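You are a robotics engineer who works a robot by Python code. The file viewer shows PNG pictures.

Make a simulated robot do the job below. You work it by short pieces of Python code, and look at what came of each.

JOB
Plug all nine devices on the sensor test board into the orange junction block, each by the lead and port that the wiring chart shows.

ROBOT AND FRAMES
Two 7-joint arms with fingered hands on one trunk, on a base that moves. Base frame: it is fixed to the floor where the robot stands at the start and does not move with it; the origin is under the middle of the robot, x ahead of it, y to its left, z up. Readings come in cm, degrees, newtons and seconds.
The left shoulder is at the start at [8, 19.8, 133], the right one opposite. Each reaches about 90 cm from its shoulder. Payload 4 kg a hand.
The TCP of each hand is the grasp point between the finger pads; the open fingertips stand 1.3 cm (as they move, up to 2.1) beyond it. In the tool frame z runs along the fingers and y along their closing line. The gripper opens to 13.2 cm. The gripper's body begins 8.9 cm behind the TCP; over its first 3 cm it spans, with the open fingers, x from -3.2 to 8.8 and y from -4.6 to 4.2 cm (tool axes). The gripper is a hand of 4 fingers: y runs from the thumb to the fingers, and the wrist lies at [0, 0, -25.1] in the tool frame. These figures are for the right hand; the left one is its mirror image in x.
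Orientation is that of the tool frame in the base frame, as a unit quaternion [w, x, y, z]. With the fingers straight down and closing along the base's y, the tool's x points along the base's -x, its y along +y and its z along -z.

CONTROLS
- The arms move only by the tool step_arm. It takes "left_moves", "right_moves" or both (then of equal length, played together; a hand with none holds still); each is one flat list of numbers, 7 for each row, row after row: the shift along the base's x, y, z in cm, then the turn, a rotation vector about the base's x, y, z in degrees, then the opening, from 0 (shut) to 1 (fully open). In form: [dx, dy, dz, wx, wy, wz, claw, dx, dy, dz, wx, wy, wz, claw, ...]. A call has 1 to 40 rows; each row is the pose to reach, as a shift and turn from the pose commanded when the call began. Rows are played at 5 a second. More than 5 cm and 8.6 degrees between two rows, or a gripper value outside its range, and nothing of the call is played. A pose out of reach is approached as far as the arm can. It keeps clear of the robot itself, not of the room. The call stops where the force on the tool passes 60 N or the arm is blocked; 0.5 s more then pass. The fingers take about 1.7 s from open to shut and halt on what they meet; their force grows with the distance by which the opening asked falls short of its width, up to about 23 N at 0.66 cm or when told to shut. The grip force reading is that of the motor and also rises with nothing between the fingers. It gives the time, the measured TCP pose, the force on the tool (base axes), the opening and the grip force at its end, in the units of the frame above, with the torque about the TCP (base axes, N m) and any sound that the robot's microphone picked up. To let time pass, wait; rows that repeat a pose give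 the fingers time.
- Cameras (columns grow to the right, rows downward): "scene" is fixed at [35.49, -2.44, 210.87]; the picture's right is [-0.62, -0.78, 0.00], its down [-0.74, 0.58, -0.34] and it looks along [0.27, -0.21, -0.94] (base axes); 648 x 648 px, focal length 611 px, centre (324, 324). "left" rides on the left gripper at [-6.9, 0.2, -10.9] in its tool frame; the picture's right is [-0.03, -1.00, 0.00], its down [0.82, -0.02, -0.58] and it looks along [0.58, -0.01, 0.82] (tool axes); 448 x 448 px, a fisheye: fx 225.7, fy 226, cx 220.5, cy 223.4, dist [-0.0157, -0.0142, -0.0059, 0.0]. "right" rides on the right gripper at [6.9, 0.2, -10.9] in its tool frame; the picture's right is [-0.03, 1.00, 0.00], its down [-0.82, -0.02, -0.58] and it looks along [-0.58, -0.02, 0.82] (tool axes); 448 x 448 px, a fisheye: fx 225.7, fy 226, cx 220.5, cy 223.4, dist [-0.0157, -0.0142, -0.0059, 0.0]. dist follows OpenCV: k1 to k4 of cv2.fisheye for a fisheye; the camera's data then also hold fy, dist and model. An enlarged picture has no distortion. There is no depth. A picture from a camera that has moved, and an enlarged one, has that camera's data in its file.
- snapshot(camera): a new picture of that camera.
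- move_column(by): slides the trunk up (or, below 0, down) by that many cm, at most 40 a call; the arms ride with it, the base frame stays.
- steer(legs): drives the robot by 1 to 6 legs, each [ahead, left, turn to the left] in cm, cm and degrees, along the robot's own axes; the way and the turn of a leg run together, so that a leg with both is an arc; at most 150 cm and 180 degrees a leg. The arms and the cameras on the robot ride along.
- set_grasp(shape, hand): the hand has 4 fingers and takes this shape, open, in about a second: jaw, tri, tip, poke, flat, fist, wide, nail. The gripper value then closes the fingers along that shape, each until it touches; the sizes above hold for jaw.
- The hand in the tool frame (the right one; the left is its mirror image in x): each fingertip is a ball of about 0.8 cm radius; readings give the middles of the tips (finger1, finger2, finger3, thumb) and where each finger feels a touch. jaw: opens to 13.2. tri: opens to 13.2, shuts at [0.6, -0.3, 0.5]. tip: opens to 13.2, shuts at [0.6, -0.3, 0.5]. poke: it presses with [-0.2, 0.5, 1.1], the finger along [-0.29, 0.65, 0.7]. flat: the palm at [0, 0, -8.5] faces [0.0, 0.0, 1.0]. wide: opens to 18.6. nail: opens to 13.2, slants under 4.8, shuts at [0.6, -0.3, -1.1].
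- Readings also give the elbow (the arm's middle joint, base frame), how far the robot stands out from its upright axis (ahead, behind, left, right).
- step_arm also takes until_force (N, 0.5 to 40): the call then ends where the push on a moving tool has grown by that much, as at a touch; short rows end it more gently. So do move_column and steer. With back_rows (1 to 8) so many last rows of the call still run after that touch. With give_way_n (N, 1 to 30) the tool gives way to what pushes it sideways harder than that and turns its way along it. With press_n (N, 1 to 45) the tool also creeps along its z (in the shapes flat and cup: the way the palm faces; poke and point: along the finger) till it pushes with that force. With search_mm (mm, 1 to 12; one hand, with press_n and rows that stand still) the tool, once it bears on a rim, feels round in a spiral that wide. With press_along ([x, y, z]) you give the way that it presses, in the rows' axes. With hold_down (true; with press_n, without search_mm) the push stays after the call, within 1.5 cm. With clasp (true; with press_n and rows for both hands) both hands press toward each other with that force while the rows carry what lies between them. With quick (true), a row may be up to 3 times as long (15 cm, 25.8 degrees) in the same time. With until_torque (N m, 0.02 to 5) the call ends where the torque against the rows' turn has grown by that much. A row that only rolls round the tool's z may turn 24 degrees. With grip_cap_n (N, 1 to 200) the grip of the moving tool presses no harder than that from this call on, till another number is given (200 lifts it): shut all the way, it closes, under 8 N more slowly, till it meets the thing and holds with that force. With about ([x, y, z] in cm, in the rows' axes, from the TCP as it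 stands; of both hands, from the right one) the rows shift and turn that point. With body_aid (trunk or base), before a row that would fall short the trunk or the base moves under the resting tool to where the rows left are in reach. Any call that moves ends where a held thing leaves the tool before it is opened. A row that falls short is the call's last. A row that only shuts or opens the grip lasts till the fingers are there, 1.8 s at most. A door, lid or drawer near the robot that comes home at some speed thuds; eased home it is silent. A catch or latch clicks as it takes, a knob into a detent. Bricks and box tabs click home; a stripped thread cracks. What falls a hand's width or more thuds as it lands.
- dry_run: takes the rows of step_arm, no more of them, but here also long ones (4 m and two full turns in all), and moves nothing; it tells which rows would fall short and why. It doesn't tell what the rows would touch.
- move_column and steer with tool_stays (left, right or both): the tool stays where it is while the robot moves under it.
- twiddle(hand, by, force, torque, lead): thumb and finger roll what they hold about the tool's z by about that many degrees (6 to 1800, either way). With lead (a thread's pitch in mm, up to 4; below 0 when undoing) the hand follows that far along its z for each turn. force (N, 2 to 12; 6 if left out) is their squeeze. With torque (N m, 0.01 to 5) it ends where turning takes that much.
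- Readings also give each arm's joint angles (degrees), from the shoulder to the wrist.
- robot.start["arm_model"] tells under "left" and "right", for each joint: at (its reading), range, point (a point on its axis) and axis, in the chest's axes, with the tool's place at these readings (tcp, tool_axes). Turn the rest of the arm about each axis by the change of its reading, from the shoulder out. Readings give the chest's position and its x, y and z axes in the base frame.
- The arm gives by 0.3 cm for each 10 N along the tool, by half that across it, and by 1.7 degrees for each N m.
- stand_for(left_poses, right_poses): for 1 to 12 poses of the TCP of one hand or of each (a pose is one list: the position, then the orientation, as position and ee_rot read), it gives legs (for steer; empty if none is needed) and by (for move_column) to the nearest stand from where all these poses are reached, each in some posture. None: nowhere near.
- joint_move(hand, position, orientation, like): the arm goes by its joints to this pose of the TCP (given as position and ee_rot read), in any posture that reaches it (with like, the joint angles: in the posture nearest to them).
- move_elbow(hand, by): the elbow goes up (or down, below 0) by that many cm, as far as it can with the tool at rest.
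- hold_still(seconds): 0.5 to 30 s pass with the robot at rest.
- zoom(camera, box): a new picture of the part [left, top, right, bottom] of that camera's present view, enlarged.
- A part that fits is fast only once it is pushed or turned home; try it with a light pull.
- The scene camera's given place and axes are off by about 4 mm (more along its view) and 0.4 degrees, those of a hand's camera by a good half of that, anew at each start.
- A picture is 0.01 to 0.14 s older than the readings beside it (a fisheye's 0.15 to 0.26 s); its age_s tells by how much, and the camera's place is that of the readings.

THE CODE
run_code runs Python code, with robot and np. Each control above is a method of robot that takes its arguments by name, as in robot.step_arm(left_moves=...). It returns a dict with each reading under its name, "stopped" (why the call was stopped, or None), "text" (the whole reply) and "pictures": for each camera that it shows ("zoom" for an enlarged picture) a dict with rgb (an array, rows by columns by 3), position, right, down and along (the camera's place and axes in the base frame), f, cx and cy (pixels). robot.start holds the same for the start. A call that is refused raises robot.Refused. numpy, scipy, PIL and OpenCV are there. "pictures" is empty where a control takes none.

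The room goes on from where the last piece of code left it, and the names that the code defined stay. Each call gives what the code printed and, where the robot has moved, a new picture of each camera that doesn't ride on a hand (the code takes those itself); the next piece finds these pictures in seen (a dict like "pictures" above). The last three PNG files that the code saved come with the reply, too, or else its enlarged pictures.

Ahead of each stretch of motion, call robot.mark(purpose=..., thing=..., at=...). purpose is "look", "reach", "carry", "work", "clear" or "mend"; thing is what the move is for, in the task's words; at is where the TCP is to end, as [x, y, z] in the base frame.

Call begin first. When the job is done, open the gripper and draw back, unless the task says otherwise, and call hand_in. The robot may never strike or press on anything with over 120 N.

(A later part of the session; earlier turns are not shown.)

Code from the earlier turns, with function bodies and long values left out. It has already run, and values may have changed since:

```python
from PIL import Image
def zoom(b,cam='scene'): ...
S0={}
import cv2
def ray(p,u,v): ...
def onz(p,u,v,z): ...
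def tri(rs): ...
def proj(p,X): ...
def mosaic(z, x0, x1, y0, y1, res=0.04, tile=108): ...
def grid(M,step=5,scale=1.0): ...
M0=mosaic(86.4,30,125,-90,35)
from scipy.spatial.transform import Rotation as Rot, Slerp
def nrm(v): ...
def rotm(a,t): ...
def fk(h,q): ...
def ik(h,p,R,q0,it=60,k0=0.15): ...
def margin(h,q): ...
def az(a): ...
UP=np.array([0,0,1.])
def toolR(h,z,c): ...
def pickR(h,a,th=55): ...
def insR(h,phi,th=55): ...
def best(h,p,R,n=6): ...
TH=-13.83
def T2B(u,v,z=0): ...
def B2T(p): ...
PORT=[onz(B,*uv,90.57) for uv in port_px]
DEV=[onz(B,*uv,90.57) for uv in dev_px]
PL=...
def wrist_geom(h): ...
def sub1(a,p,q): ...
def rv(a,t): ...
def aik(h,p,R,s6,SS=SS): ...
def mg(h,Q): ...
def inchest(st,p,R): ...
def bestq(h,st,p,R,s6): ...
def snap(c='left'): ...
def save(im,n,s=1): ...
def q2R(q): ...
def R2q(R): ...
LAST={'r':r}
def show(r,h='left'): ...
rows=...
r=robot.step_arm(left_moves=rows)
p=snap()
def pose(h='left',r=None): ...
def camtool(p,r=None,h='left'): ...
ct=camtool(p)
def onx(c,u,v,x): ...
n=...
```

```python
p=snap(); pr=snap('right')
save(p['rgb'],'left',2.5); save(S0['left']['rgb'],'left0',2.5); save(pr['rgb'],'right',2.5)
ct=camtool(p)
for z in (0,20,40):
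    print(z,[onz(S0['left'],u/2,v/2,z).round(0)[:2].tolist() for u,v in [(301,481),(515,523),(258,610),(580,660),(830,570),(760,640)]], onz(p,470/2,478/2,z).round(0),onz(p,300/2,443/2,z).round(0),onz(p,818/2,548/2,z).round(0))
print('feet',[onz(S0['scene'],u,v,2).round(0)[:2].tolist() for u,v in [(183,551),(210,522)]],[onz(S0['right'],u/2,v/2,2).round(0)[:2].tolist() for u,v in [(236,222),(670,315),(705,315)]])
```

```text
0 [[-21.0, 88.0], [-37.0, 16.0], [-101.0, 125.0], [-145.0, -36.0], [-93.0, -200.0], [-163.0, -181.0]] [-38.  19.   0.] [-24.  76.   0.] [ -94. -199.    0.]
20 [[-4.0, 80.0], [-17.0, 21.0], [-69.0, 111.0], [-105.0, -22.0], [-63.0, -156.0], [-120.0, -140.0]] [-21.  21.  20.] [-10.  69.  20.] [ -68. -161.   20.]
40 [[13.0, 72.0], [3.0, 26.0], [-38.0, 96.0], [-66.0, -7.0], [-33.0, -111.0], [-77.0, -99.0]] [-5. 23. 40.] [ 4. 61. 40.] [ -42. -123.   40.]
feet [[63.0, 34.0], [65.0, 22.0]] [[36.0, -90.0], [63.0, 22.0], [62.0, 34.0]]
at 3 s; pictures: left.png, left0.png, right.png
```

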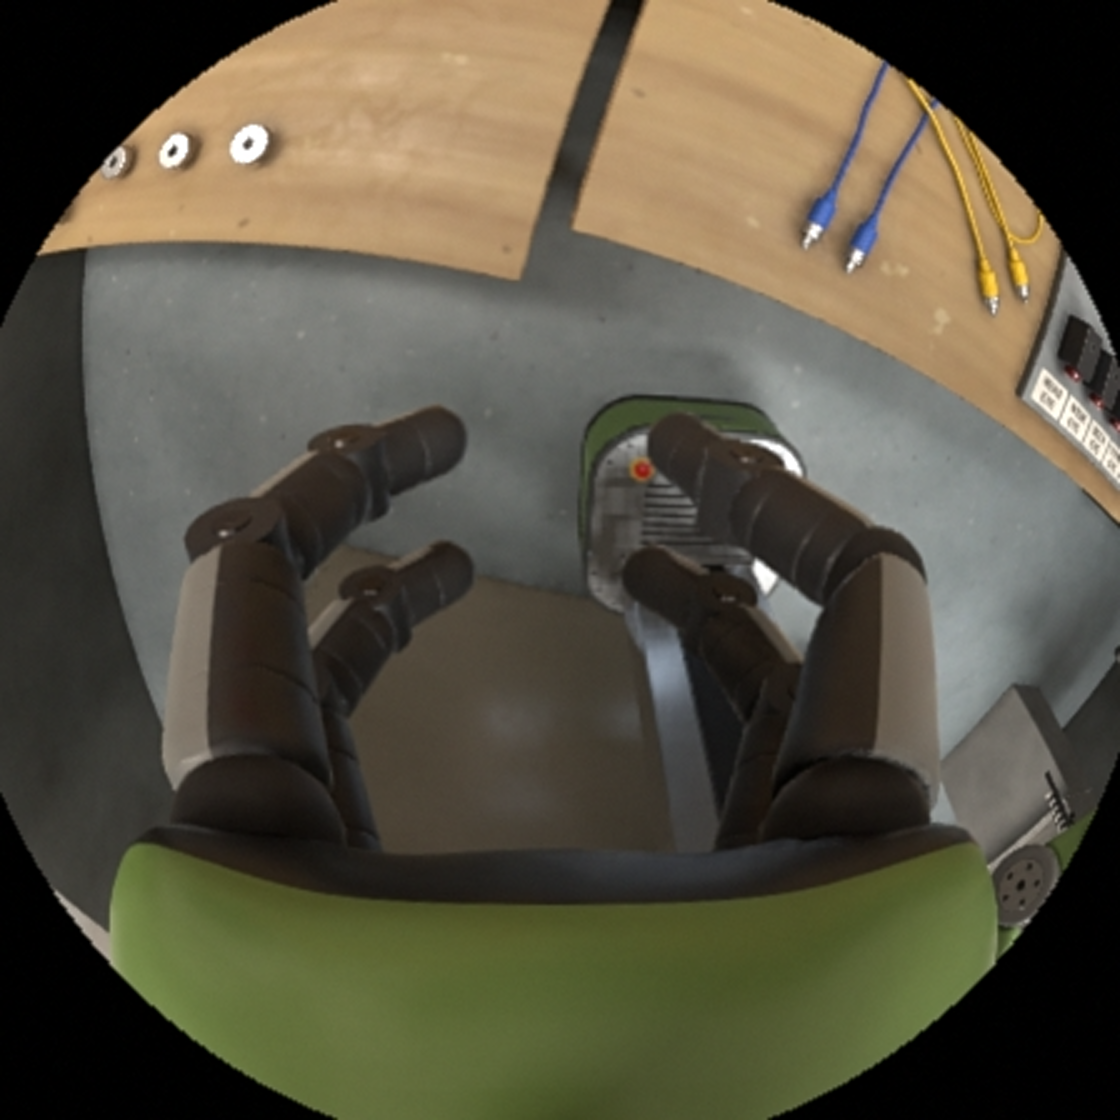

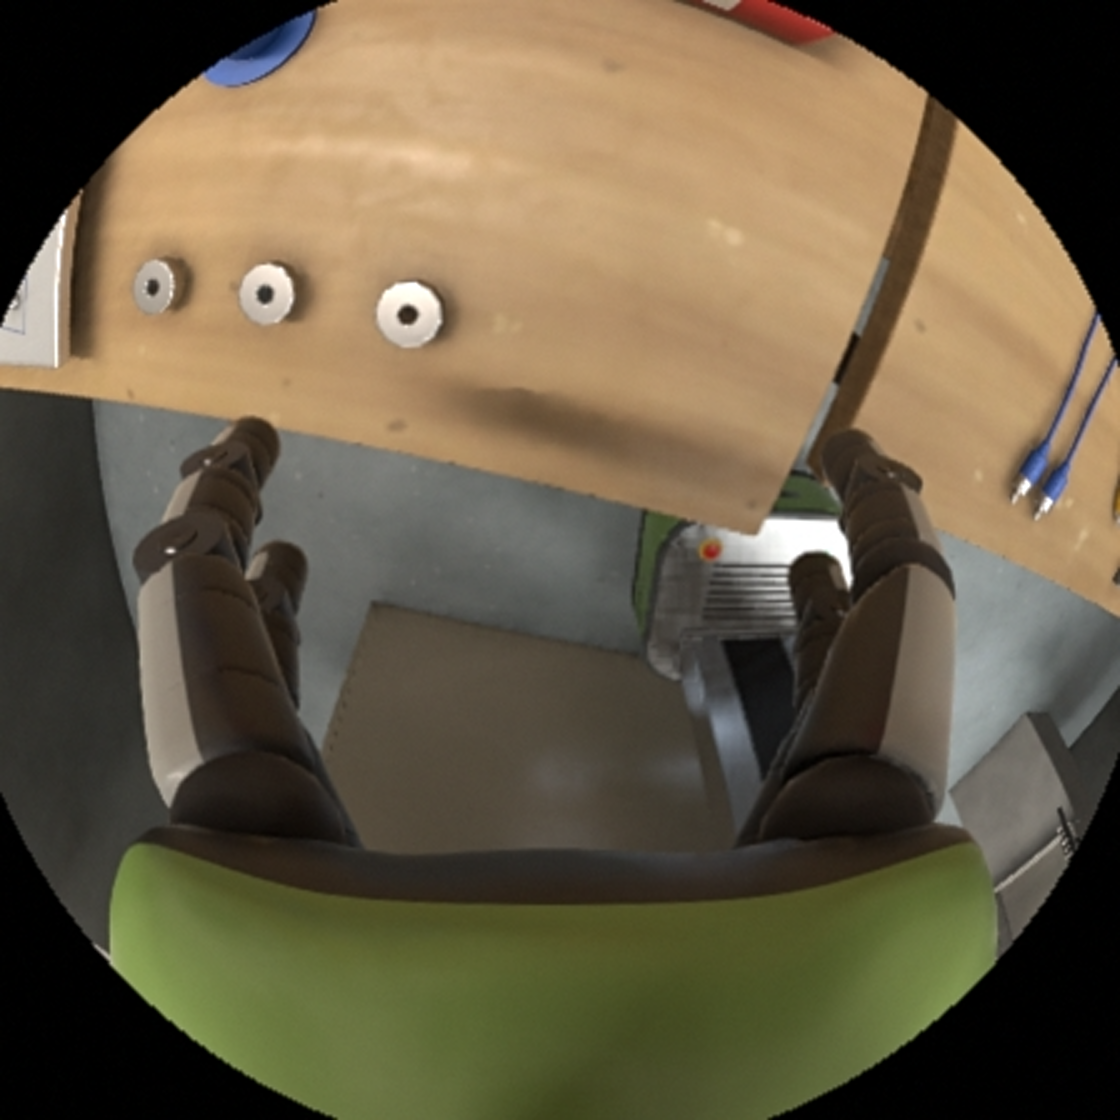

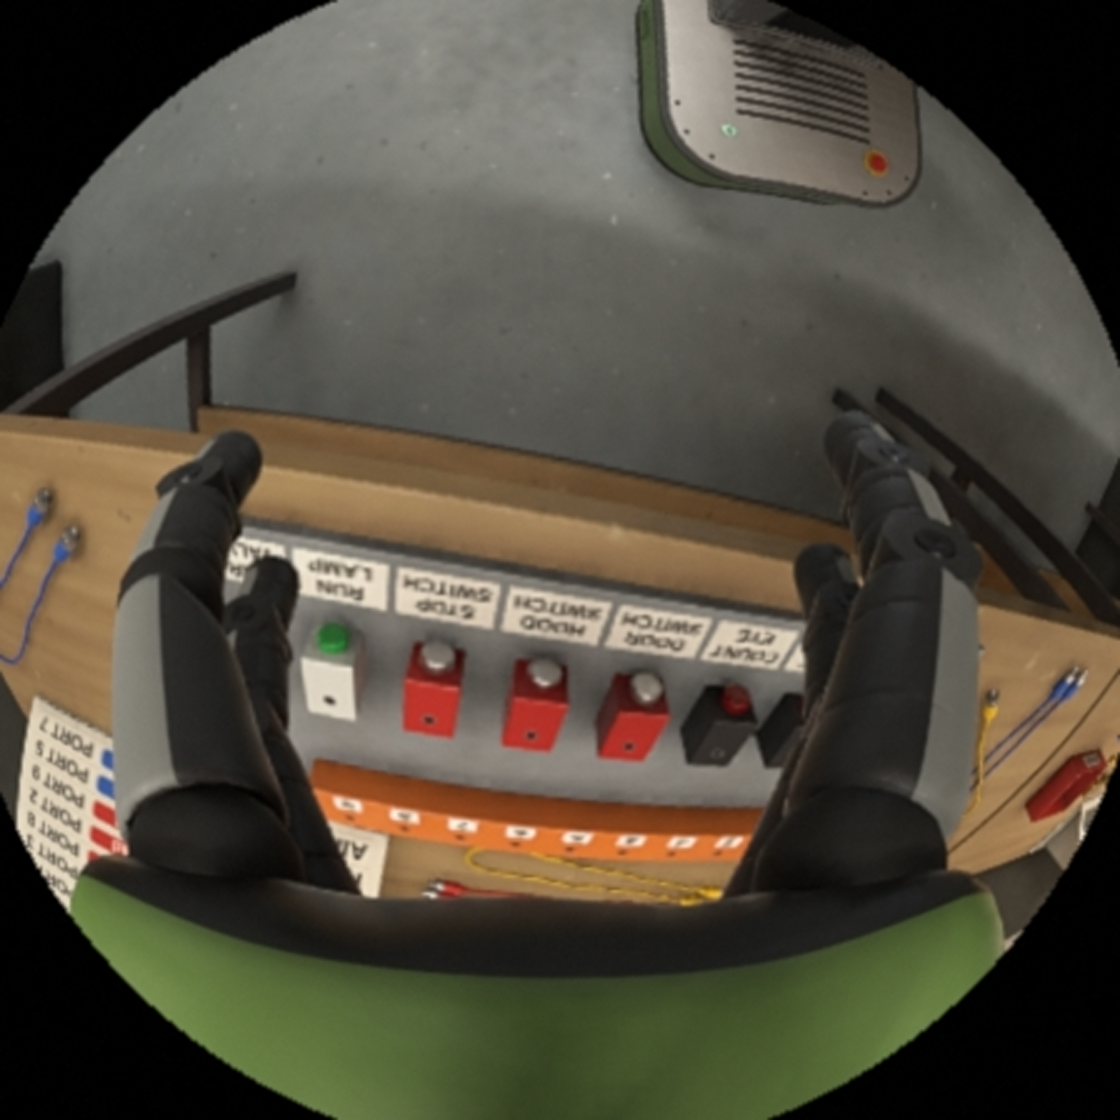

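```python
for f in r['left_fingertips']: print(f,proj(ct,f)*2.5)
ct0=camtool(S0['left'],robot.start)
for f in robot.start['left_fingertips']: print(f,proj(ct0,f)*2.5)
def pickR(h,a,th=0):
    t=np.radians(th); return toolR(h,np.sin(t)*az(a)-np.cos(t)*UP,-az(a)-np.tan(t)*UP)
def insR(h,phi,dip=0):
    t=np.radians(dip); return toolR(h,np.cos(t)*az(phi)-np.sin(t)*UP,UP)
def trunk_ok(st,h,q):
    x,R,P,A=fk(h,q); pts=[P[3]+(P[5]-P[3])*s for s in np.linspace(0,1,5)]+[P[5]+(x-P[5])*s for s in np.linspace(0,1,4)]
    return min(np.hypot(max(p[0]-8,0),max(abs(p[1])-10,0)) for p in pts)
def ev(h,st,p,R,s6=1,minb=0):
    Q=aik(h,*inchest(st,p,R),s6)
    if not len(Q): return -99,None
    M=(mg(h,Q)*np.array([1,1,1,1.5,1,1.5,1])).min(1); M=np.minimum(M,np.abs(Q[:,5])-25); i=M.argmax()
    return min(M[i],3*(trunk_ok(st,h,Q[i])-10)),Q[i]
def evpick(h,st,n): x,y,a=PL[n]; return ev(h,st,np.array([x,y,87.]),pickR(h,a))
def evins(h,st,S,phis=(-45,-30,-15,0,15,30)):
    o=[]
    for ph in phis:
        m,q=ev(h,st,S+4*UP,insR(h,TH+ph,5)); o.append((round(m),ph,None if q is None else q.round().astype(int).tolist()))
    return o
for st in [(28,20,-50,128),(28,20,-70,128),(30,10,-50,125),(28,20,-90,128)]:
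    print(st,{n:round(evpick('left',st,n)[0]) for n in PL})
    for nm,S in [('P1',PORT[0]),('P3',PORT[2]),('P5',PORT[4]),('P7',PORT[6]),('P9',PORT[8]),('D1',DEV[0]),('D3',DEV[2]),('D5',DEV[4]),('D9',DEV[8])]:
        o=evins('left',st,S); print('  ',nm,[a[0] for a in o],o[3][2])
```

```text
[-1.85, 2.03, 0.46] [466.42910578 444.51087373]
[1.95, 2.0, 0.38] [475.38015346 582.79774017]
[1.81, -1.99, 0.44] [631.01379465 580.18669899]
[-1.88, -2.63, 0.35] [676.19155692 451.16326444]
[-1.76, 7.34, 0.52] [254.77397136 458.59742204]
[1.8, 7.37, 0.52] [284.57483527 575.9483556 ]
[1.82, -7.46, 0.53] [820.35630654 586.9863439 ]
[-1.78, -7.32, 0.49] [853.93391844 472.22038185]
(28, 20, -50, 128) {'Y1l': -1, 'Y1r': -1, 'Y2l': 26, 'Y2r': 32, 'B1l': -23, 'B1r': -10, 'Y3l': 20, 'Y3r': 28, 'R1a': -99, 'R1b': 26, 'R2a': 34, 'R2b': 34, 'Y4a': 9, 'Y4b': 21, 'R3a': -99, 'R3b': -99, 'B2a': -99, 'B2b': -99}
   P1 [-7, -4, -8, -9, -4, 12] [-44, -17, 41, 70, 67, 97, -34]
   P3 [-4, -4, -9, -2, 14, -99] [-46, 3, 35, 52, 65, 99, -31]
   P5 [-6, -5, 4, 16, -99, -99] [-47, 31, 15, 36, 64, 99, -23]
   P7 [5, 11, 22, -99, -99, -99] None
   P9 [12, -99, -99, -99, -99, -99] None
   D1 [-12, -20, -21, -19, -17, -40] [-69, -20, 27, 91, 43, 135, -57]
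   D3 [-14, -15, -16, -17, -6, -9] [-65, -6, 44, 52, 50, 126, -44]
   D5 [-11, -16, -8, 1, -99, -99] [-63, 33, 12, 37, 55, 121, -33]
   D9 [-99, -99, -99, -99, -99, -99] None
(28, 20, -70, 128) {'Y1l': -11, 'Y1r': -7, 'Y2l': 21, 'Y2r': 27, 'B1l': -30, 'B1r': -30, 'Y3l': 16, 'Y3r': 23, 'R1a': 30, 'R1b': 34, 'R2a': 34, 'R2b': 32, 'Y4a': 31, 'Y4b': 32, 'R3a': -99, 'R3b': -99, 'B2a': -99, 'B2b': -99}
   P1 [-14, -2, -2, -4, -4, 4] [-27, -22, 26, 94, 65, 101, -40]
   P3 [-1, -3, -2, -4, 6, 24] [-29, -13, 39, 68, 63, 103, -37]
   P5 [0, -3, -2, 10, 28, -99] [-30, 8, 30, 53, 63, 104, -33]
   P7 [0, 4, 16, 34, -99, -99] [-30, 36, 14, 28, 62, 103, -21]
   P9 [13, 24, 23, -99, -99, -99] None
   D1 [-17, -18, -17, -15, -14, -48] [-60, -51, 68, 70, 32, 154, -59]
   D3 [-10, -13, -13, -11, -4, -28] [-52, -23, 55, 58, 43, 138, -51]
   D5 [-8, -8, -10, 3, 18, -99] [-47, 7, 39, 40, 49, 130, -42]
   D9 [18, -99, -99, -99, -99, -99] None
(30, 10, -50, 125) {'Y1l': -5, 'Y1r': -2, 'Y2l': 19, 'Y2r': 19, 'B1l': -30, 'B1r': -30, 'Y3l': 12, 'Y3r': 19, 'R1a': 34, 'R1b': 34, 'R2a': 33, 'R2b': 28, 'Y4a': 34, 'Y4b': 34, 'R3a': -99, 'R3b': -99, 'B2a': -99, 'B2b': -99}
   P1 [-6, -2, -7, -7, -9, -9] [-45, -31, 32, 101, 67, 99, -43]
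   P3 [-2, -6, -9, -8, -9, 5] [-47, -16, 33, 85, 65, 102, -44]
   P5 [-5, -7, -10, -7, 7, 23] [-48, 0, 32, 66, 64, 103, -41]
   P7 [-6, -8, -2, 10, 23, -99] [-49, 21, 25, 44, 63, 103, -33]
   P9 [-1, 5, 15, -99, -99, -99] None
   D1 [-10, -30, -30, -24, -29, -58] [-81, -59, 67, 82, 24, 161, -69]
   D3 [-15, -21, -22, -22, -20, -43] [-72, -28, 50, 76, 39, 140, -60]
   D5 [-16, -19, -17, -16, -5, -9] [-67, -3, 45, 52, 47, 131, -50]
   D9 [-3, 3, -99, -99, -99, -99] None
(28, 20, -90, 128) {'Y1l': -30, 'Y1r': -30, 'Y2l': 9, 'Y2r': 16, 'B1l': -21, 'B1r': -16, 'Y3l': 15, 'Y3r': 19, 'R1a': 30, 'R1b': 34, 'R2a': 34, 'R2b': 33, 'Y4a': 34, 'Y4b': 34, 'R3a': -99, 'R3b': -99, 'B2a': -99, 'B2b': -99}
   P1 [-30, -22, -1, 0, 0, 1] [-6, -28, 11, 114, 66, 100, -39]
   P3 [-20, -5, -1, -1, 2, 16] [-8, -21, 27, 92, 64, 103, -41]
   P5 [-6, -1, -1, 4, 18, 27] [-9, -10, 37, 67, 63, 104, -37]
   P7 [-1, 1, 8, 23, 34, -99] [-10, 7, 39, 40, 62, 104, -29]
   P9 [8, 15, 28, 29, -99, -99] [-11, 43, 10, 21, 62, 104, -17]
   D1 [-76, -42, -22, -23, -36, -59] [-50, -89, 115, 36, 37, 166, -41]
   D3 [-5, -8, -8, -7, -5, -41] [-37, -38, 58, 70, 35, 148, -58]
   D5 [-4, -5, -5, -2, 10, -15] [-30, -12, 48, 53, 45, 135, -49]
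   D9 [10, 23, 28, -99, -99, -99] None
at 3 s; pictures: none, as the robot has not moved
```

```python
def trunk_ok(st,h,q):
    x,R,P,A=fk(h,q); pts=[P[3]+(P[5]-P[3])*s for s in np.linspace(0,1,5)]+[P[5]+(x-P[5])*s for s in np.linspace(0,1,4)]
    return min(np.hypot(max(p[0]-(8 if p[2]>-16 else -2),0),max(abs(p[1])-9,0)) for p in pts)
for st in [(26,20,-60,126),(26,10,-60,126),(26,0,-60,126),(26,-10,-60,126),(26,25,-40,126),(26,10,-40,126),(26,0,-40,126),(20,30,-30,130)]:
    print(st,{n:round(evpick('left',st,n)[0]) for n in PL if evpick('left',st,n)[0]>-50})
    print('   ',' '.join(nm+str([a[0] for a in evins('left',st,S,(-30,-15,0,15))]) for nm,S in [('P1',PORT[0]),('P3',PORT[2]),('P5',PORT[4]),('P7',PORT[6]),('P9',PORT[8]),('D1',DEV[0]),('D3',DEV[2]),('D5',DEV[4]),('D7',DEV[6]),('D9',DEV[8])]))
for n in ('Y1r','B1r','Y2r','Y3r'): print(n,evpick('left',(26,20,-60,126),n),evpick('left',(26,20,-60,138),n))
```

```text
(26, 20, -60, 126) {'Y1l': 1, 'Y1r': 6, 'Y2l': 19, 'Y2r': 26, 'B1l': -30, 'B1r': -25, 'Y3l': 19, 'Y3r': 25, 'R1a': 22, 'R1b': 30, 'R2a': 34, 'R2b': 34, 'Y4a': 21, 'Y4b': 28}
    P1[10, 12, 15, 24] P3[13, 18, 27, 42] P5[23, 32, 45, 35] P7[32, 52, -99, -99] P9[33, -99, -99, -99] D1[11, 11, 11, 8] D3[13, 13, 14, 23] D5[15, 22, 34, 31] D7[34, 42, -99, -99] D9[-99, -99, -99, -99]
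(26, 10, -60, 126) {'Y1l': -17, 'Y1r': -10, 'Y2l': 23, 'Y2r': 29, 'B1l': -3, 'B1r': -10, 'Y3l': 19, 'Y3r': 19, 'R1a': 26, 'R1b': 34, 'R2a': 34, 'R2b': 32, 'Y4a': 34, 'Y4b': 34}
    P1[-4, 10, 13, 13] P3[10, 12, 14, 22] P5[12, 16, 24, 38] P7[21, 29, 42, 42] P9[32, 47, 30, -99] D1[2, 6, 10, -9] D3[13, 11, 12, 11] D5[13, 12, 16, 24] D7[16, 25, 37, 21] D9[37, 34, -99, -99]
(26, 0, -60, 126) {'Y1l': -15, 'Y1r': -17, 'Y2l': 31, 'Y2r': 33, 'B1l': 2, 'B1r': 3, 'Y3l': 19, 'Y3r': 19, 'R1a': 26, 'R1b': 34, 'R2a': 34, 'R2b': 32, 'Y4a': 34, 'Y4b': 34}
    P1[-30, -6, 10, 11] P3[-9, 9, 13, 12] P5[9, 12, 13, 19] P7[11, 15, 22, 34] P9[19, 26, 38, 42] D1[-81, -89, -67, -53] D3[3, 7, 10, -8] D5[12, 13, 13, 12] D7[14, 12, 18, 25] D9[18, 27, 40, -99]
(26, -10, -60, 126) {'Y1l': 2, 'Y1r': -2, 'Y2l': 21, 'Y2r': 27, 'B1l': -7, 'B1r': -5, 'Y3l': 19, 'Y3r': 19, 'R1a': 22, 'R1b': 34, 'R2a': 34, 'R2b': 32, 'Y4a': 34, 'Y4b': 34, 'R3a': 17, 'R3b': 30, 'B2a': 26, 'B2b': 20}
    P1[1, -18, -28, 5] P3[-30, -15, 9, 11] P5[-13, 9, 12, 12] P7[8, 13, 13, 18] P9[11, 13, 19, 31] D1[-45, -64, -81, -89] D3[-89, -81, -60, -46] D5[5, 7, 10, -2] D7[12, 12, 13, 14] D9[14, 13, 20, 25]
(26, 25, -40, 126) {'Y1l': 14, 'Y1r': 17, 'Y2l': 30, 'Y2r': 34, 'B1l': 0, 'B1r': 2, 'Y3l': 34, 'Y3r': 34, 'R2a': 17, 'R2b': 30}
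    P1[15, 18, 26, 39] P3[24, 31, 41, -99] P5[27, 36, -99, -99] P7[-99, -99, -99, -99] P9[-99, -99, -99, -99] D1[12, 9, 9, 14] D3[10, 13, 20, 29] D5[22, 27, -99, -99] D7[-99, -99, -99, -99] D9[-99, -99, -99, -99]
(26, 10, -40, 126) {'Y1l': 3, 'Y1r': 8, 'Y2l': 30, 'Y2r': 32, 'B1l': -22, 'B1r': -16, 'Y3l': 23, 'Y3r': 32, 'R1b': 22, 'R2a': 34, 'R2b': 34, 'Y4a': 19, 'Y4b': 29}
    P1[5, 14, 13, 16] P3[13, 14, 17, 27] P5[16, 20, 30, 42] P7[26, 34, 39, -99] P9[27, 25, -99, -99] D1[11, 7, 7, 9] D3[10, 9, 10, 11] D5[11, 9, 16, 24] D7[17, 23, 25, -99] D9[32, -99, -99, -99]
(26, 0, -40, 126) {'Y1l': -11, 'Y1r': -2, 'Y2l': 32, 'Y2r': 34, 'B1l': -6, 'B1r': -13, 'Y3l': 19, 'Y3r': 26, 'R1b': 26, 'R2a': 34, 'R2b': 34, 'Y4a': 30, 'Y4b': 34}
    P1[-8, 11, 13, 14] P3[3, 14, 14, 15] P5[13, 13, 16, 24] P7[15, 18, 27, 39] P9[24, 31, 40, -99] D1[-77, 1, 5, 9] D3[10, 8, 8, 9] D5[10, 9, 9, 12] D7[11, 10, 18, 26] D9[19, 24, -99, -99]
(20, 30, -30, 130) {'Y1l': 32, 'Y1r': 34, 'Y2l': 30, 'Y2r': 19, 'B1l': 15, 'B1r': 17, 'Y3l': 17}
    P1[11, 34, 23, -99] P3[16, -99, -99, -99] P5[-99, -99, -99, -99] P7[-99, -99, -99, -99] P9[-99, -99, -99, -99] D1[12, 11, 17, 25] D3[18, 23, -99, -99] D5[-99, -99, -99, -99] D7[-99, -99, -99, -99] D9[-99, -99, -99, -99]
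Y1r (np.float64(5.5079833289182325), array([  2.74131707, -57.36841743,  80.29402052,  91.07439691,
       116.8890592 , 151.54869715, -64.86402971])) (np.float64(4.113493546782628), array([  2.74131707, -32.42829531,  32.78011577, 105.64817955,
       129.78378695, 134.79300768, -51.97163008]))
B1r (np.float64(-25.191652609829564), array([  34.94415746,  -61.66095979,   45.81470826,  133.84625153,
        105.3695504 ,  164.2599289 , -156.5376225 ])) (np.float64(-28.820263671795566), array([  34.94415746,  -53.05801914,   25.44132377,  125.61669536,
        138.16826412,  121.48928254, -123.72366207]))
Y2r (np.float64(25.897262496690928), array([ 46.15940108,  -6.05716813,  69.1027375 ,  46.95443062,
       124.13381809, 142.40863508,  72.03389354])) (np.float64(29.723343890993903), array([ 46.15940108,   6.89462311,  25.74324939,  69.3621275 ,
       134.27665611, 127.85290503,  82.18563316]))
Y3r (np.float64(25.12830490134519), array([ 21.99209166,  -6.92271887,  69.8716951 ,  47.05102377,
       124.15217002, 142.4614157 , -74.81895725])) (np.float64(29.693928409317408), array([ 21.99209166,   5.88784308,  26.90882496,  69.20333195,
       134.30607159, 127.89533851, -64.66217711]))
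at 3 s; pictures: none, as the robot has not moved
```

```python
def stand():
    r=LAST['r']; x,y,hd=r['robot x, y, heading']; u,v=B2T([x,y]); return (u,v,hd,r['chest position'][2])
def drive(u,v,hd,**kw):
    x,y,h0=LAST['r']['robot x, y, heading']; d=rotm(UP,-np.radians(h0))@(T2B(u,v)-np.array([x,y,0])); t=np.radians(hd-h0)
    if abs(t)>1e-3:
        V=np.array([[np.sin(t),-(1-np.cos(t))],[1-np.cos(t),np.sin(t)]])/t; d=np.linalg.solve(V,d[:2])
    r=robot.steer(legs=[[float(d[0]),float(d[1]),float(hd-h0)]],**kw); show(r); print('stand',np.round(stand(),1),r['stands out']); return r
for z in (133,128,124):
    st=(26,16,-60,z)
    print(st,{n:round(evpick('left',st,n)[0]) for n in PL if evpick('left',st,n)[0]>-50})
    print('   ',' '.join(nm+str([a[0] for a in evins('left',st,S,(-30,-15,0,15))]) for nm,S in [('P1',PORT[0]),('P3',PORT[2]),('P6',PORT[5]),('P8',PORT[7])]))
robot.mark(purpose='reach',thing='yellow lead for port 1',at=[82.7,-21.7,109.5])
r=drive(26,16,-60)
p=snap(); save(p['rgb'],'left',2)
```

```text
(26, 16, -60, 133) {'Y1l': -5, 'Y1r': -1, 'Y2l': 34, 'Y2r': 34, 'B1l': -20, 'B1r': -30, 'Y3l': 34, 'Y3r': 34, 'R1b': 22, 'R2a': 30, 'R2b': 34, 'Y4a': 18, 'Y4b': 24}
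    P1[8, 13, 13, 19] P3[11, 14, 21, 35] P6[28, 34, 40, -99] P8[31, 33, -99, -99]
(26, 16, -60, 128) {'Y1l': -5, 'Y1r': 0, 'Y2l': 28, 'Y2r': 32, 'B1l': -18, 'B1r': -30, 'Y3l': 22, 'Y3r': 30, 'R1a': 22, 'R1b': 30, 'R2a': 34, 'R2b': 34, 'Y4a': 24, 'Y4b': 32}
    P1[9, 13, 13, 18] P3[11, 14, 20, 33] P6[23, 32, 47, 22] P8[31, 47, -99, -99]
(26, 16, -60, 124) {'Y1l': -4, 'Y1r': 0, 'Y2l': 19, 'Y2r': 19, 'B1l': -18, 'B1r': -30, 'Y3l': 15, 'Y3r': 19, 'R1a': 26, 'R1b': 34, 'R2a': 34, 'R2b': 32, 'Y4a': 33, 'Y4b': 32}
    P1[9, 13, 13, 18] P3[11, 14, 21, 33] P6[24, 32, 46, 39] P8[33, 51, 22, -99]
t 6.0 stopped None {'position': [82.76, -22.04, 109.58], 'ee_rot': [-0.002, 0.5, 0.866, 0.0], 'ft_force': [-0.5, 0.7, 0.2], 'wrist_torque': [0.02, 0.0, 0.02], 'finger_gap': 3.4, 'grasp_force': 0.0, 'fingertips': [[-1.76, 2.51, 0.63], [1.78, 2.51, 0.62], [1.81, -2.44, 0.53], [-1.88, -2.45, 0.58]], 'joint angles': [13.7, 6.8, 91.9, 17.4, 111.9, 157.2, -171.8], 'elbow': [62.6, -0.49, 124.73]}
stand [ 26.1  16.  -59.8 135.2] [63.5, 27.5, 37.3, 47.3]
at 6 s; pictures: scene, left.png
```

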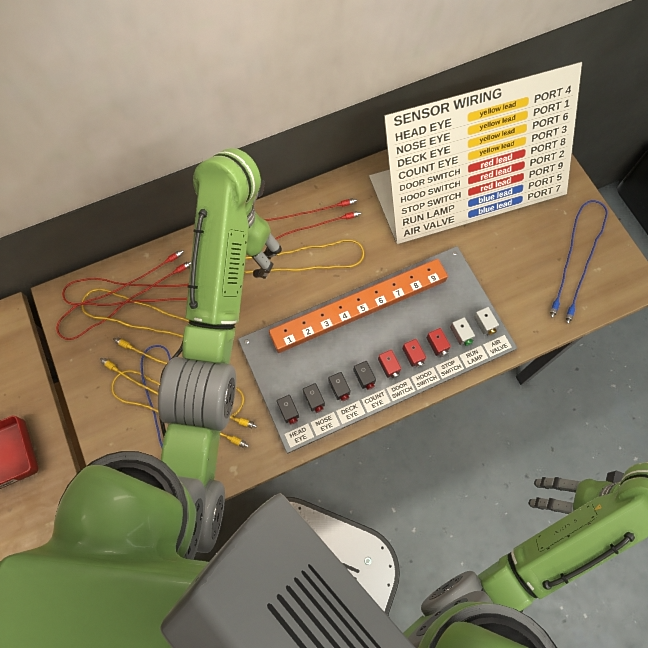

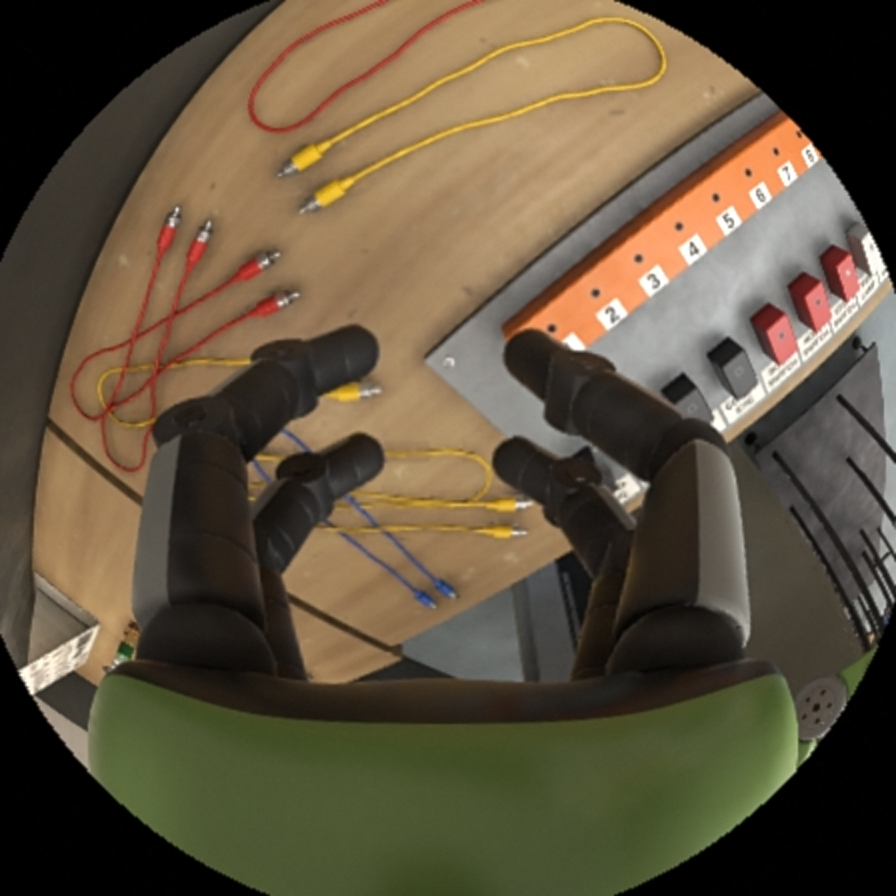

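```python
from scipy.optimize import minimize
def projN(p,X):
    X=np.asarray(X,float)-p['position']; w=X@p['along']
    return np.stack([p['cx']+p['f']*(X@p['right'])/w,p['cy']+p.get('fy',p['f'])*(X@p['down'])/w],-1)
def look(X,half=3.2,cam='left'):
    b=snap(cam); X=np.array(X,float); c=proj(b,X); n=b['rgb'].shape[0]
    hp=max(b['f']*half/np.linalg.norm(X-b['position']),n/14)
    x0=int(np.clip(c[0]-hp,0,n-2*hp));y0=int(np.clip(c[1]-hp,0,n-2*hp))
    return zoom([x0,y0,x0+int(2*hp),y0+int(2*hp)],cam)
def cmask(rgb,col):
    hsv=cv2.cvtColor(cv2.GaussianBlur(rgb,(0,0),0.8).astype(np.float32)/255,cv2.COLOR_RGB2HSV);H,S,V=hsv[...,0],hsv[...,1],hsv[...,2]
    h0,hw,s0={'Y':(45,11,0.64),'R':(0,12,0.56),'B':(224,25,0.35)}[col]
    dh=np.abs((H-h0+180)%360-180)
    return np.clip((hw-dh)/3+.5,0,1)*np.clip((S-s0)/0.12+.5,0,1)*np.clip((V-0.12)/0.05,0,1),V
ANG=np.linspace(0,2*np.pi,28,endpoint=False)
def circ(c,a,s,r):
    e1=nrm(np.cross(a,[0.3,0.5,0.81]));e2=np.cross(a,e1)
    return c+a*s+r*(np.outer(np.cos(ANG),e1)+np.outer(np.sin(ANG),e2))
# c = middle of the collar's face, a = unit vector toward the pin tip
PARTS=[('cable',-4.6,.2,-3.8,.2,1),('boot',-3.8,.28,-2.8,.42,1),('body',-2.8,.7,-.9,.7,1),('collar',-.9,.69,0,.69,0),('pin',0,.25,.85,.25,0)]
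def hulls(p,c,a):
    out=[(n,cv2.convexHull(projN(p,np.r_[circ(c,a,s0,r0),circ(c,a,s1,r1)]).astype(np.float32))[:,0],v) for n,s0,r0,s1,r1,v in PARTS]
    return out if (p['position']-c)@a>-0.9 else out[::-1]
def render(p,c,a):
    im=np.zeros(p['rgb'].shape[:2],np.uint8)
    for n,hh,v in hulls(p,c,a): cv2.fillConvexPoly(im,np.round(hh*16).astype(np.int32),255*v,cv2.LINE_AA,4)
    return cv2.erode(im,np.ones((2,2),np.uint8)).astype(np.float32)/255 if False else im.astype(np.float32)/255
def fitplug(ps,col,par2pose,x0,step,dark=0.0):
    data=[]
    for p in ps:
        m,V=cmask(p['rgb'],col); w=np.ones_like(m) if not dark else np.where((V<dark)&(m<.5),0,1).astype(np.float32)
        data.append((p,m,w))
    x=np.array(x0,float);step=np.array(step,float)
    for sg in (8,3,1.2):
        dd=[(p,cv2.GaussianBlur(m*w,(0,0),sg),w) for p,m,w in data]
        def f(x):
            c,a=par2pose(x); return sum(((cv2.GaussianBlur(render(p,c,a)*w,(0,0),sg)-m)**2).sum() for p,m,w in dd)
        x=minimize(f,x,method='Nelder-Mead',options=dict(initial_simplex=np.r_[[x],x+np.diag(step*sg/8)],xatol=3e-3,fatol=1,maxfev=160)).x
    return x
def overlay(p,c,a,pts=()):
    im=p['rgb'].copy()
    for n,hh,v in hulls(p,c,a): cv2.polylines(im,[np.round(hh*16).astype(np.int32)],True,(0,255,0),1,cv2.LINE_AA,4)
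    for X in [c+a*1.0,*pts]: u=projN(p,X); cv2.drawMarker(im,(int(round(u[0])),int(round(u[1]))),(255,0,255),cv2.MARKER_CROSS,9,1)
    return im
ZT=85.6
def fit_table(ps,col,g,a,dark=0.0,z=None):
    # g = grip point (2 cm behind the collar's face)
    z=ZT+.7 if z is None else z
    pp=lambda x:(np.array([x[0],x[1],z])+2*az(x[2]),az(x[2]))
    x=fitplug(ps,col,pp,[g[0],g[1],a],[.4,.4,6],dark); return x,[overlay(p,*pp(x)) for p in ps]
def m0crop(x,y,half=3.2):
    # crop of the first top-down map, as a far-away camera
    r=M0['res'];i=int((M0['x1']-x)/r);j=int((M0['y1']-y)/r);n=int(half/r)
    im=cv2.resize(M0['img'][i-n:i+n,j-n:j+n],None,fx=2,fy=2,interpolation=cv2.INTER_CUBIC)
    return im
ims=[]
for n in ('R2a','R1b','Y4a','Y4b'):
    x,y,a=PL[n]; q=look([x,y,86.3]); xs,o=fit_table([q],n[0],(x,y),a); ims.append(o[0]); print(n,PL[n],xs.round(2))
save(np.vstack([np.hstack(ims[:2]),np.hstack(ims[2:])]),'fit')
ims=[]
for n in ('Y4a','R3a','R3b','B2a'):
    x,y,a=PL[n]; q=look([x,y,86.3],cam='scene'); xs,o=fit_table([q],n[0],(x,y),a); ims.append(o[0]); print(n,PL[n],xs.round(2))
save(np.vstack([np.hstack(ims[:2]),np.hstack(ims[2:])]),'fit2',.7)
```

```text
R2a (96.2, -14.4, -127) [  95.82  -14.1  -126.6 ]
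R1b (101.6, -14, -92) [101.22 -13.62 -94.71]
Y4a (96.1, -24.3, 61) [ 95.55 -24.42  58.94]
Y4b (93, -22.6, 61) [ 92.55 -22.61  58.94]
Y4a (96.1, -24.3, 61) [ 94.03 -27.33 162.25]
R3a (91.6, -53.5, -113) [  91.72  -53.32 -112.31]
R3b (88.2, -52, -112) [  88.49  -51.94 -112.52]
B2a (42.8, -73.3, 117) [ 42.87 -73.24 118.6 ]
at 6 s; pictures: fit.png, fit2.png
```

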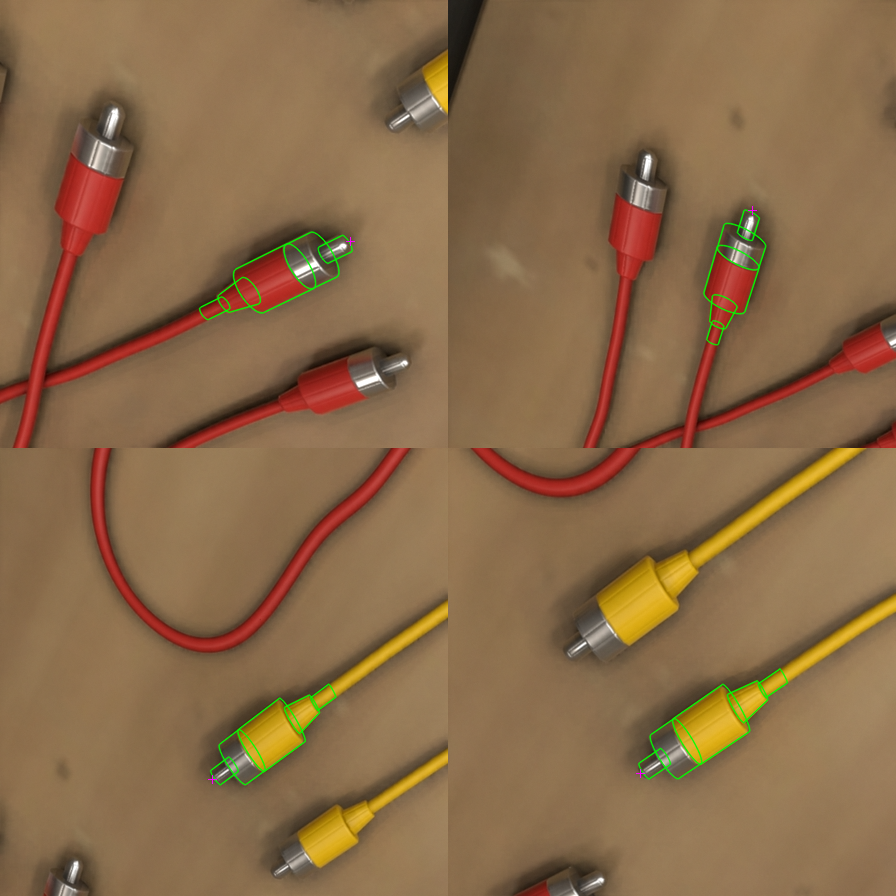

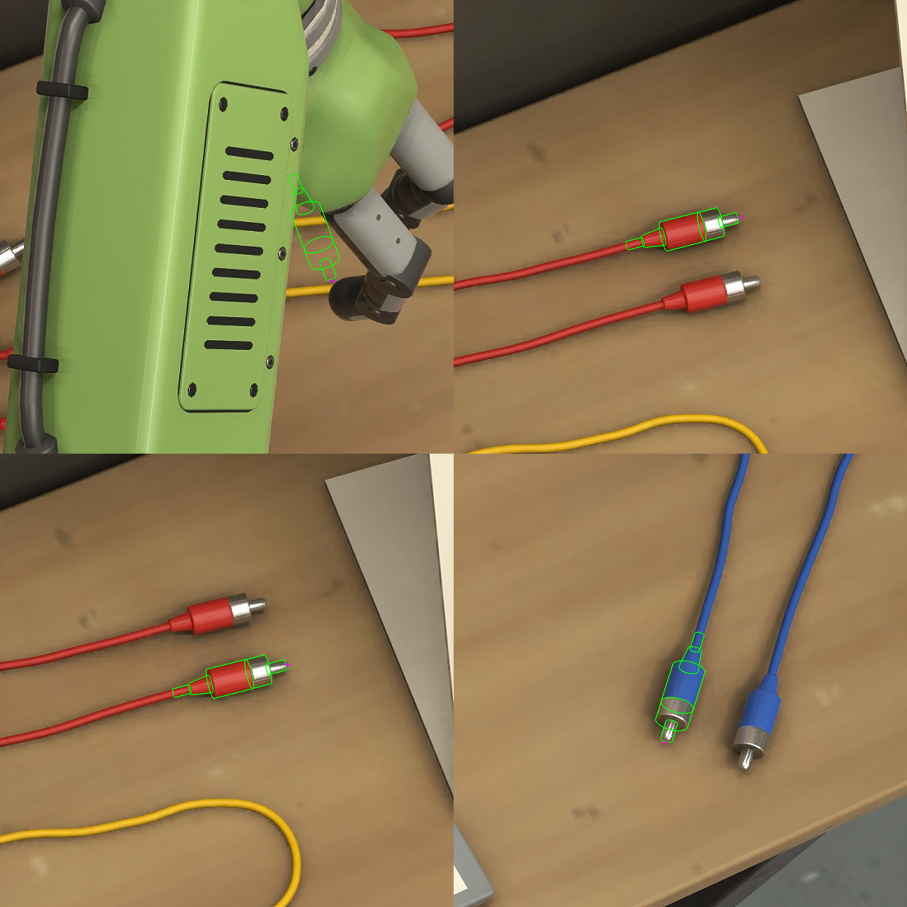

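```python
from scipy.interpolate import PchipInterpolator
from scipy.spatial.transform import RotationSpline
def path(wps,h='left',vmax=4.5,wmax=8.0,start=None,claw0=None,minrows=2,ease=True):
    """wps: list of (pos,R,claw); smooth path through them, as rows"""
    p0,R0=start or pose(h); c0=CL[h] if claw0 is None else claw0
    P=[p0]+[np.array(w[0],float) for w in wps];Rs=[R0]+[w[1] for w in wps];C=[c0]+[w[2] for w in wps]
    d=[max(np.linalg.norm(P[i+1]-P[i])/vmax,np.degrees(Rot.from_matrix(Rs[i+1]@Rs[i].T).magnitude())/wmax,0.3) for i in range(len(P)-1)]
    T=np.r_[0,np.cumsum(d)]; tt=np.linspace(0,T[-1],400)
    pp=PchipInterpolator(T,np.array(P))(tt) if len(P)>2 else P[0]+np.outer(tt/T[-1],P[1]-P[0])
    rr=Slerp(T,Rot.from_matrix(np.array(Rs)))(tt); cc=np.interp(tt,T,C)
    ds=np.maximum(np.maximum(np.linalg.norm(np.diff(pp,axis=0),axis=1)/vmax,np.degrees((rr[1:]*rr[:-1].inv()).magnitude())/wmax),1e-4)
    s=np.r_[0,np.cumsum(ds)]; L=s[-1]
    n=max(minrows,int(np.ceil(L+(1.6 if ease else 0))))
    w=np.ones(n)
    if ease and n>=3: w[0]=.5;w[-1]=.3;w[-2]=.7
    while (w/w.sum()*L).max()>1.04: w=np.r_[w[:1],1,w[1:]]
    sk=np.cumsum(w)/w.sum()*L; tk=np.interp(sk,s,tt); rows=[]
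    sl=Slerp(T,Rot.from_matrix(np.array(Rs)))
    for t in np.clip(tk,0,T[-1]):
        q=np.array([np.interp(t,tt,pp[:,k]) for k in range(3)])
        rows.append([*(q-p0),*np.degrees((sl(t)*Rot.from_matrix(R0).inv()).as_rotvec()),float(np.clip(np.interp(t,T,C),0,1))])
    return np.array(rows)
CL={'left':0.262,'right':1.0}
def play(rows,h='left',**kw):
    rows=np.array(rows,float).reshape(-1,7)
    r=robot.step_arm(**{h+'_moves':rows.round(4).ravel().tolist()},**kw); CL[h]=float(rows[-1,6]); show(r,h); return r
def dry(rows,h='left'):
    r=robot.dry_run(**{h+'_moves':np.array(rows).round(4).ravel().tolist()}); print('dry',len(rows),r['text']); return r
def dryw(wps,h='left'):
    p0,R0=pose(h); return dry([[*(np.array(p)-p0),*np.degrees(Rot.from_matrix(R@R0.T).as_rotvec()),c] for p,R,c in wps],h)
SX={'left':1,'right':-1}
def tcp_pick(g,a,h='left',dz=0):
    R=pickR(h,a); return np.array([g[0],g[1],ZT+.8+dz])-R@np.array([1.83*SX[h],0,.55]),R
def tcp_ins(S,phi,dip,gap,h='left',tip=None):
    R=insR(h,TH+phi,dip); tip=np.array([4.83*SX[h],0,.62]) if tip is None else tip
    return S+gap*UP-R@tip,R
p1,R1_=tcp_pick((85.8,-10.9),-147,dz=3.5)
print(R1_.round(2))
rows=path([(p1+[0,-1,5],Rot.from_rotvec([0,0,-.2]).as_matrix()@R1_,.16),(p1,R1_,.155)]); dry(rows)
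for phi in (-15,0,15):
    p2,R2_=tcp_ins(PORT[0],phi,4,1.5)
    dryw([(p1,R1_,.15),(p1+[0,0,8],R1_,0),(p2+[0,0,4],R2_,0),(p2-[0,0,2.5],R2_,0)])
```

```text
[[-0.84 -0.54 -0.  ]
 [-0.54  0.84 -0.  ]
 [-0.    0.   -1.  ]]
dry 14 every row is in reach
left fingertips at the last pose, as now bent (base frame): [[87.3, -6.6, 89.9], [84.3, -8.5, 89.9], [87.0, -12.7, 90.0], [90.0, -10.8, 90.0]]
dry 4 every row is in reach
left fingertips at the last pose, as now bent (base frame): [[75.2, -20.4, 96.2], [74.9, -20.3, 92.6], [72.5, -24.6, 92.6], [72.7, -24.7, 96.2]]
dry 4 every row is in reach
left fingertips at the last pose, as now bent (base frame): [[74.6, -20.0, 96.2], [74.4, -20.0, 92.6], [73.1, -24.8, 92.6], [73.3, -24.9, 96.2]]
dry 4 every row is in reach
left fingertips at the last pose, as now bent (base frame): [[74.0, -19.8, 96.2], [73.7, -19.9, 92.6], [73.7, -24.9, 92.6], [74.0, -24.8, 96.2]]
at 6 s; pictures: scene
```

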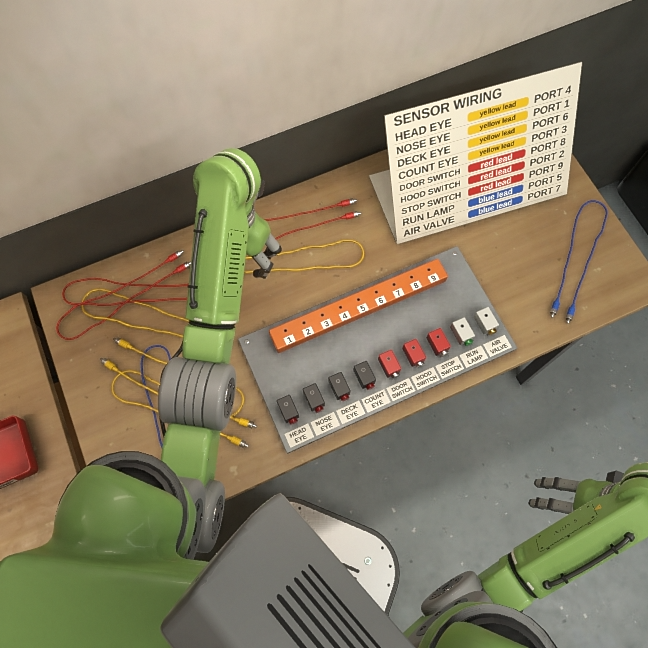

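```python
def ortho(p,c,half=1.2,res=0.01):
    n=int(half/res); g=(np.arange(-n,n+1))*res; X,Y=np.meshgrid(c[0]-g,c[1]-g,indexing='ij')
    uv=projN(p,np.stack([X,Y,np.full_like(X,c[2])],-1)).astype(np.float32)
    return cv2.remap(p['rgb'],uv[...,0],uv[...,1],cv2.INTER_LINEAR)
def findhole(p,c,half=1.1,res=0.01,kind='dark'):
    im=ortho(p,c,half,res); n=im.shape[0]//2; g=np.arange(-46,47)*res; rr=np.hypot(*np.meshgrid(g,g))
    if kind=='dark':
        f=im.max(2).astype(np.float32); T=-1.*(rr<.28)
    else:
        f=im.min(2).astype(np.float32); T=np.exp(-((rr-.325)/.035)**2)
    T=T.astype(np.float32); m=cv2.matchTemplate(f,T,cv2.TM_CCOEFF_NORMED); _,sc,_,(j,i)=cv2.minMaxLoc(m); i+=46;j+=46
    X=np.array([c[0]-(i-n)*res,c[1]-(j-n)*res,c[2]]); im=im.copy(); cv2.circle(im,(j,i),42,(0,255,0),1)
    return X,sc,im
OBS={}
def obs(name,cam='left',half=2.0):
    S=(PORT if name[0]=='P' else DEV)[int(name[1])-1]; q=look(S,half,cam)
    X,sc,im=findhole(q,S,kind='ring' if name in('D1','D2','D3','D4') else 'dark')
    return X,sc,im,q
ims=[]
for nme in [f'P{i}' for i in range(1,10)]+[f'D{i}' for i in range(1,10)]:
    X,sc,im,q=obs(nme,'scene'); OBS[nme]=[('scene',q['position'],X,sc)]; ims.append(im); s=f'{nme} {X.round(2)} {sc:.2f}'
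    if nme in('P1','P2','P3','P4','P5','P6','D4','D5','D6'):
        X2,sc2,im2,q2=obs(nme); OBS[nme].append(('left',q2['position'],X2,sc2)); s+=f' left {(X2-X).round(2)} {sc2:.2f}'
    print(s)
save(np.vstack([np.hstack(ims[i:i+6]) for i in (0,6,12)]),'holes')
robot.mark(purpose='reach',thing='yellow lead, plug for port 1',at=(p1-[0,0,3.5]).tolist())
r=play(rows)
q=look([85.8,-10.9,86.3]); xs,o=fit_table([q],'Y',(85.8,-10.9),-147,dark=.3); print(xs)
save(np.hstack([snap()['rgb'],o[0]]),'fit',1.6)
```

```text
P1 [ 73.78 -22.59  90.57] 0.82 left [ 0.14 -0.02  0.  ] 0.83
P2 [ 72.76 -26.69  90.57] 0.82 left [0.17 0.06 0.  ] 0.83
P3 [ 71.74 -30.79  90.57] 0.82 left [0.16 0.13 0.  ] 0.83
P4 [ 70.73 -34.88  90.57] 0.82 left [0.18 0.19 0.  ] 0.84
P5 [ 69.7  -38.99  90.57] 0.82 left [0.19 0.26 0.  ] 0.86
P6 [ 68.67 -43.08  90.57] 0.82 left [0.22 0.33 0.  ] 0.89
P7 [ 67.65 -47.19  90.57] 0.82
P8 [ 66.64 -51.29  90.57] 0.82
P9 [ 65.61 -55.4   90.57] 0.82
D1 [ 61.31 -13.25  90.57] 0.52
D2 [ 59.92 -18.81  90.57] 0.52
D3 [ 58.53 -24.36  90.57] 0.52
D4 [ 57.15 -29.92  90.57] 0.51 left [0.41 0.11 0.  ] 0.67
D5 [ 55.77 -35.49  90.57] 0.82 left [0.41 0.21 0.  ] 0.89
D6 [ 54.38 -41.06  90.57] 0.82 left [0.46 0.31 0.  ] 0.91
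D7 [ 52.98 -46.62  90.57] 0.83
D8 [ 51.58 -52.2   90.57] 0.81
D9 [ 50.19 -57.76  90.57] 0.81
t 9.8 stopped None {'position': [87.17, -9.66, 90.57], 'ee_rot': [0.0, -0.282, 0.959, -0.002], 'ft_force': [-0.2, -0.4, -0.8], 'wrist_torque': [0.01, 0.02, 0.02], 'finger_gap': 2.21, 'grasp_force': 0.2, 'fingertips': [[-1.8, 1.77, 0.49], [1.86, 1.86, 0.47], [1.85, -1.94, 0.54], [-1.81, -1.99, 0.47]], 'joint angles': [29.6, -8.8, 59.2, 55.6, 130.3, 134.3, -76.6], 'elbow': [60.66, 6.14, 110.7]}
  >> left joints allow a turn about the tool's z of: [100.0, -270.0]
[  85.67559488  -10.20903682 -145.47503614]
at 10 s; pictures: scene, holes.png, fit.png
```

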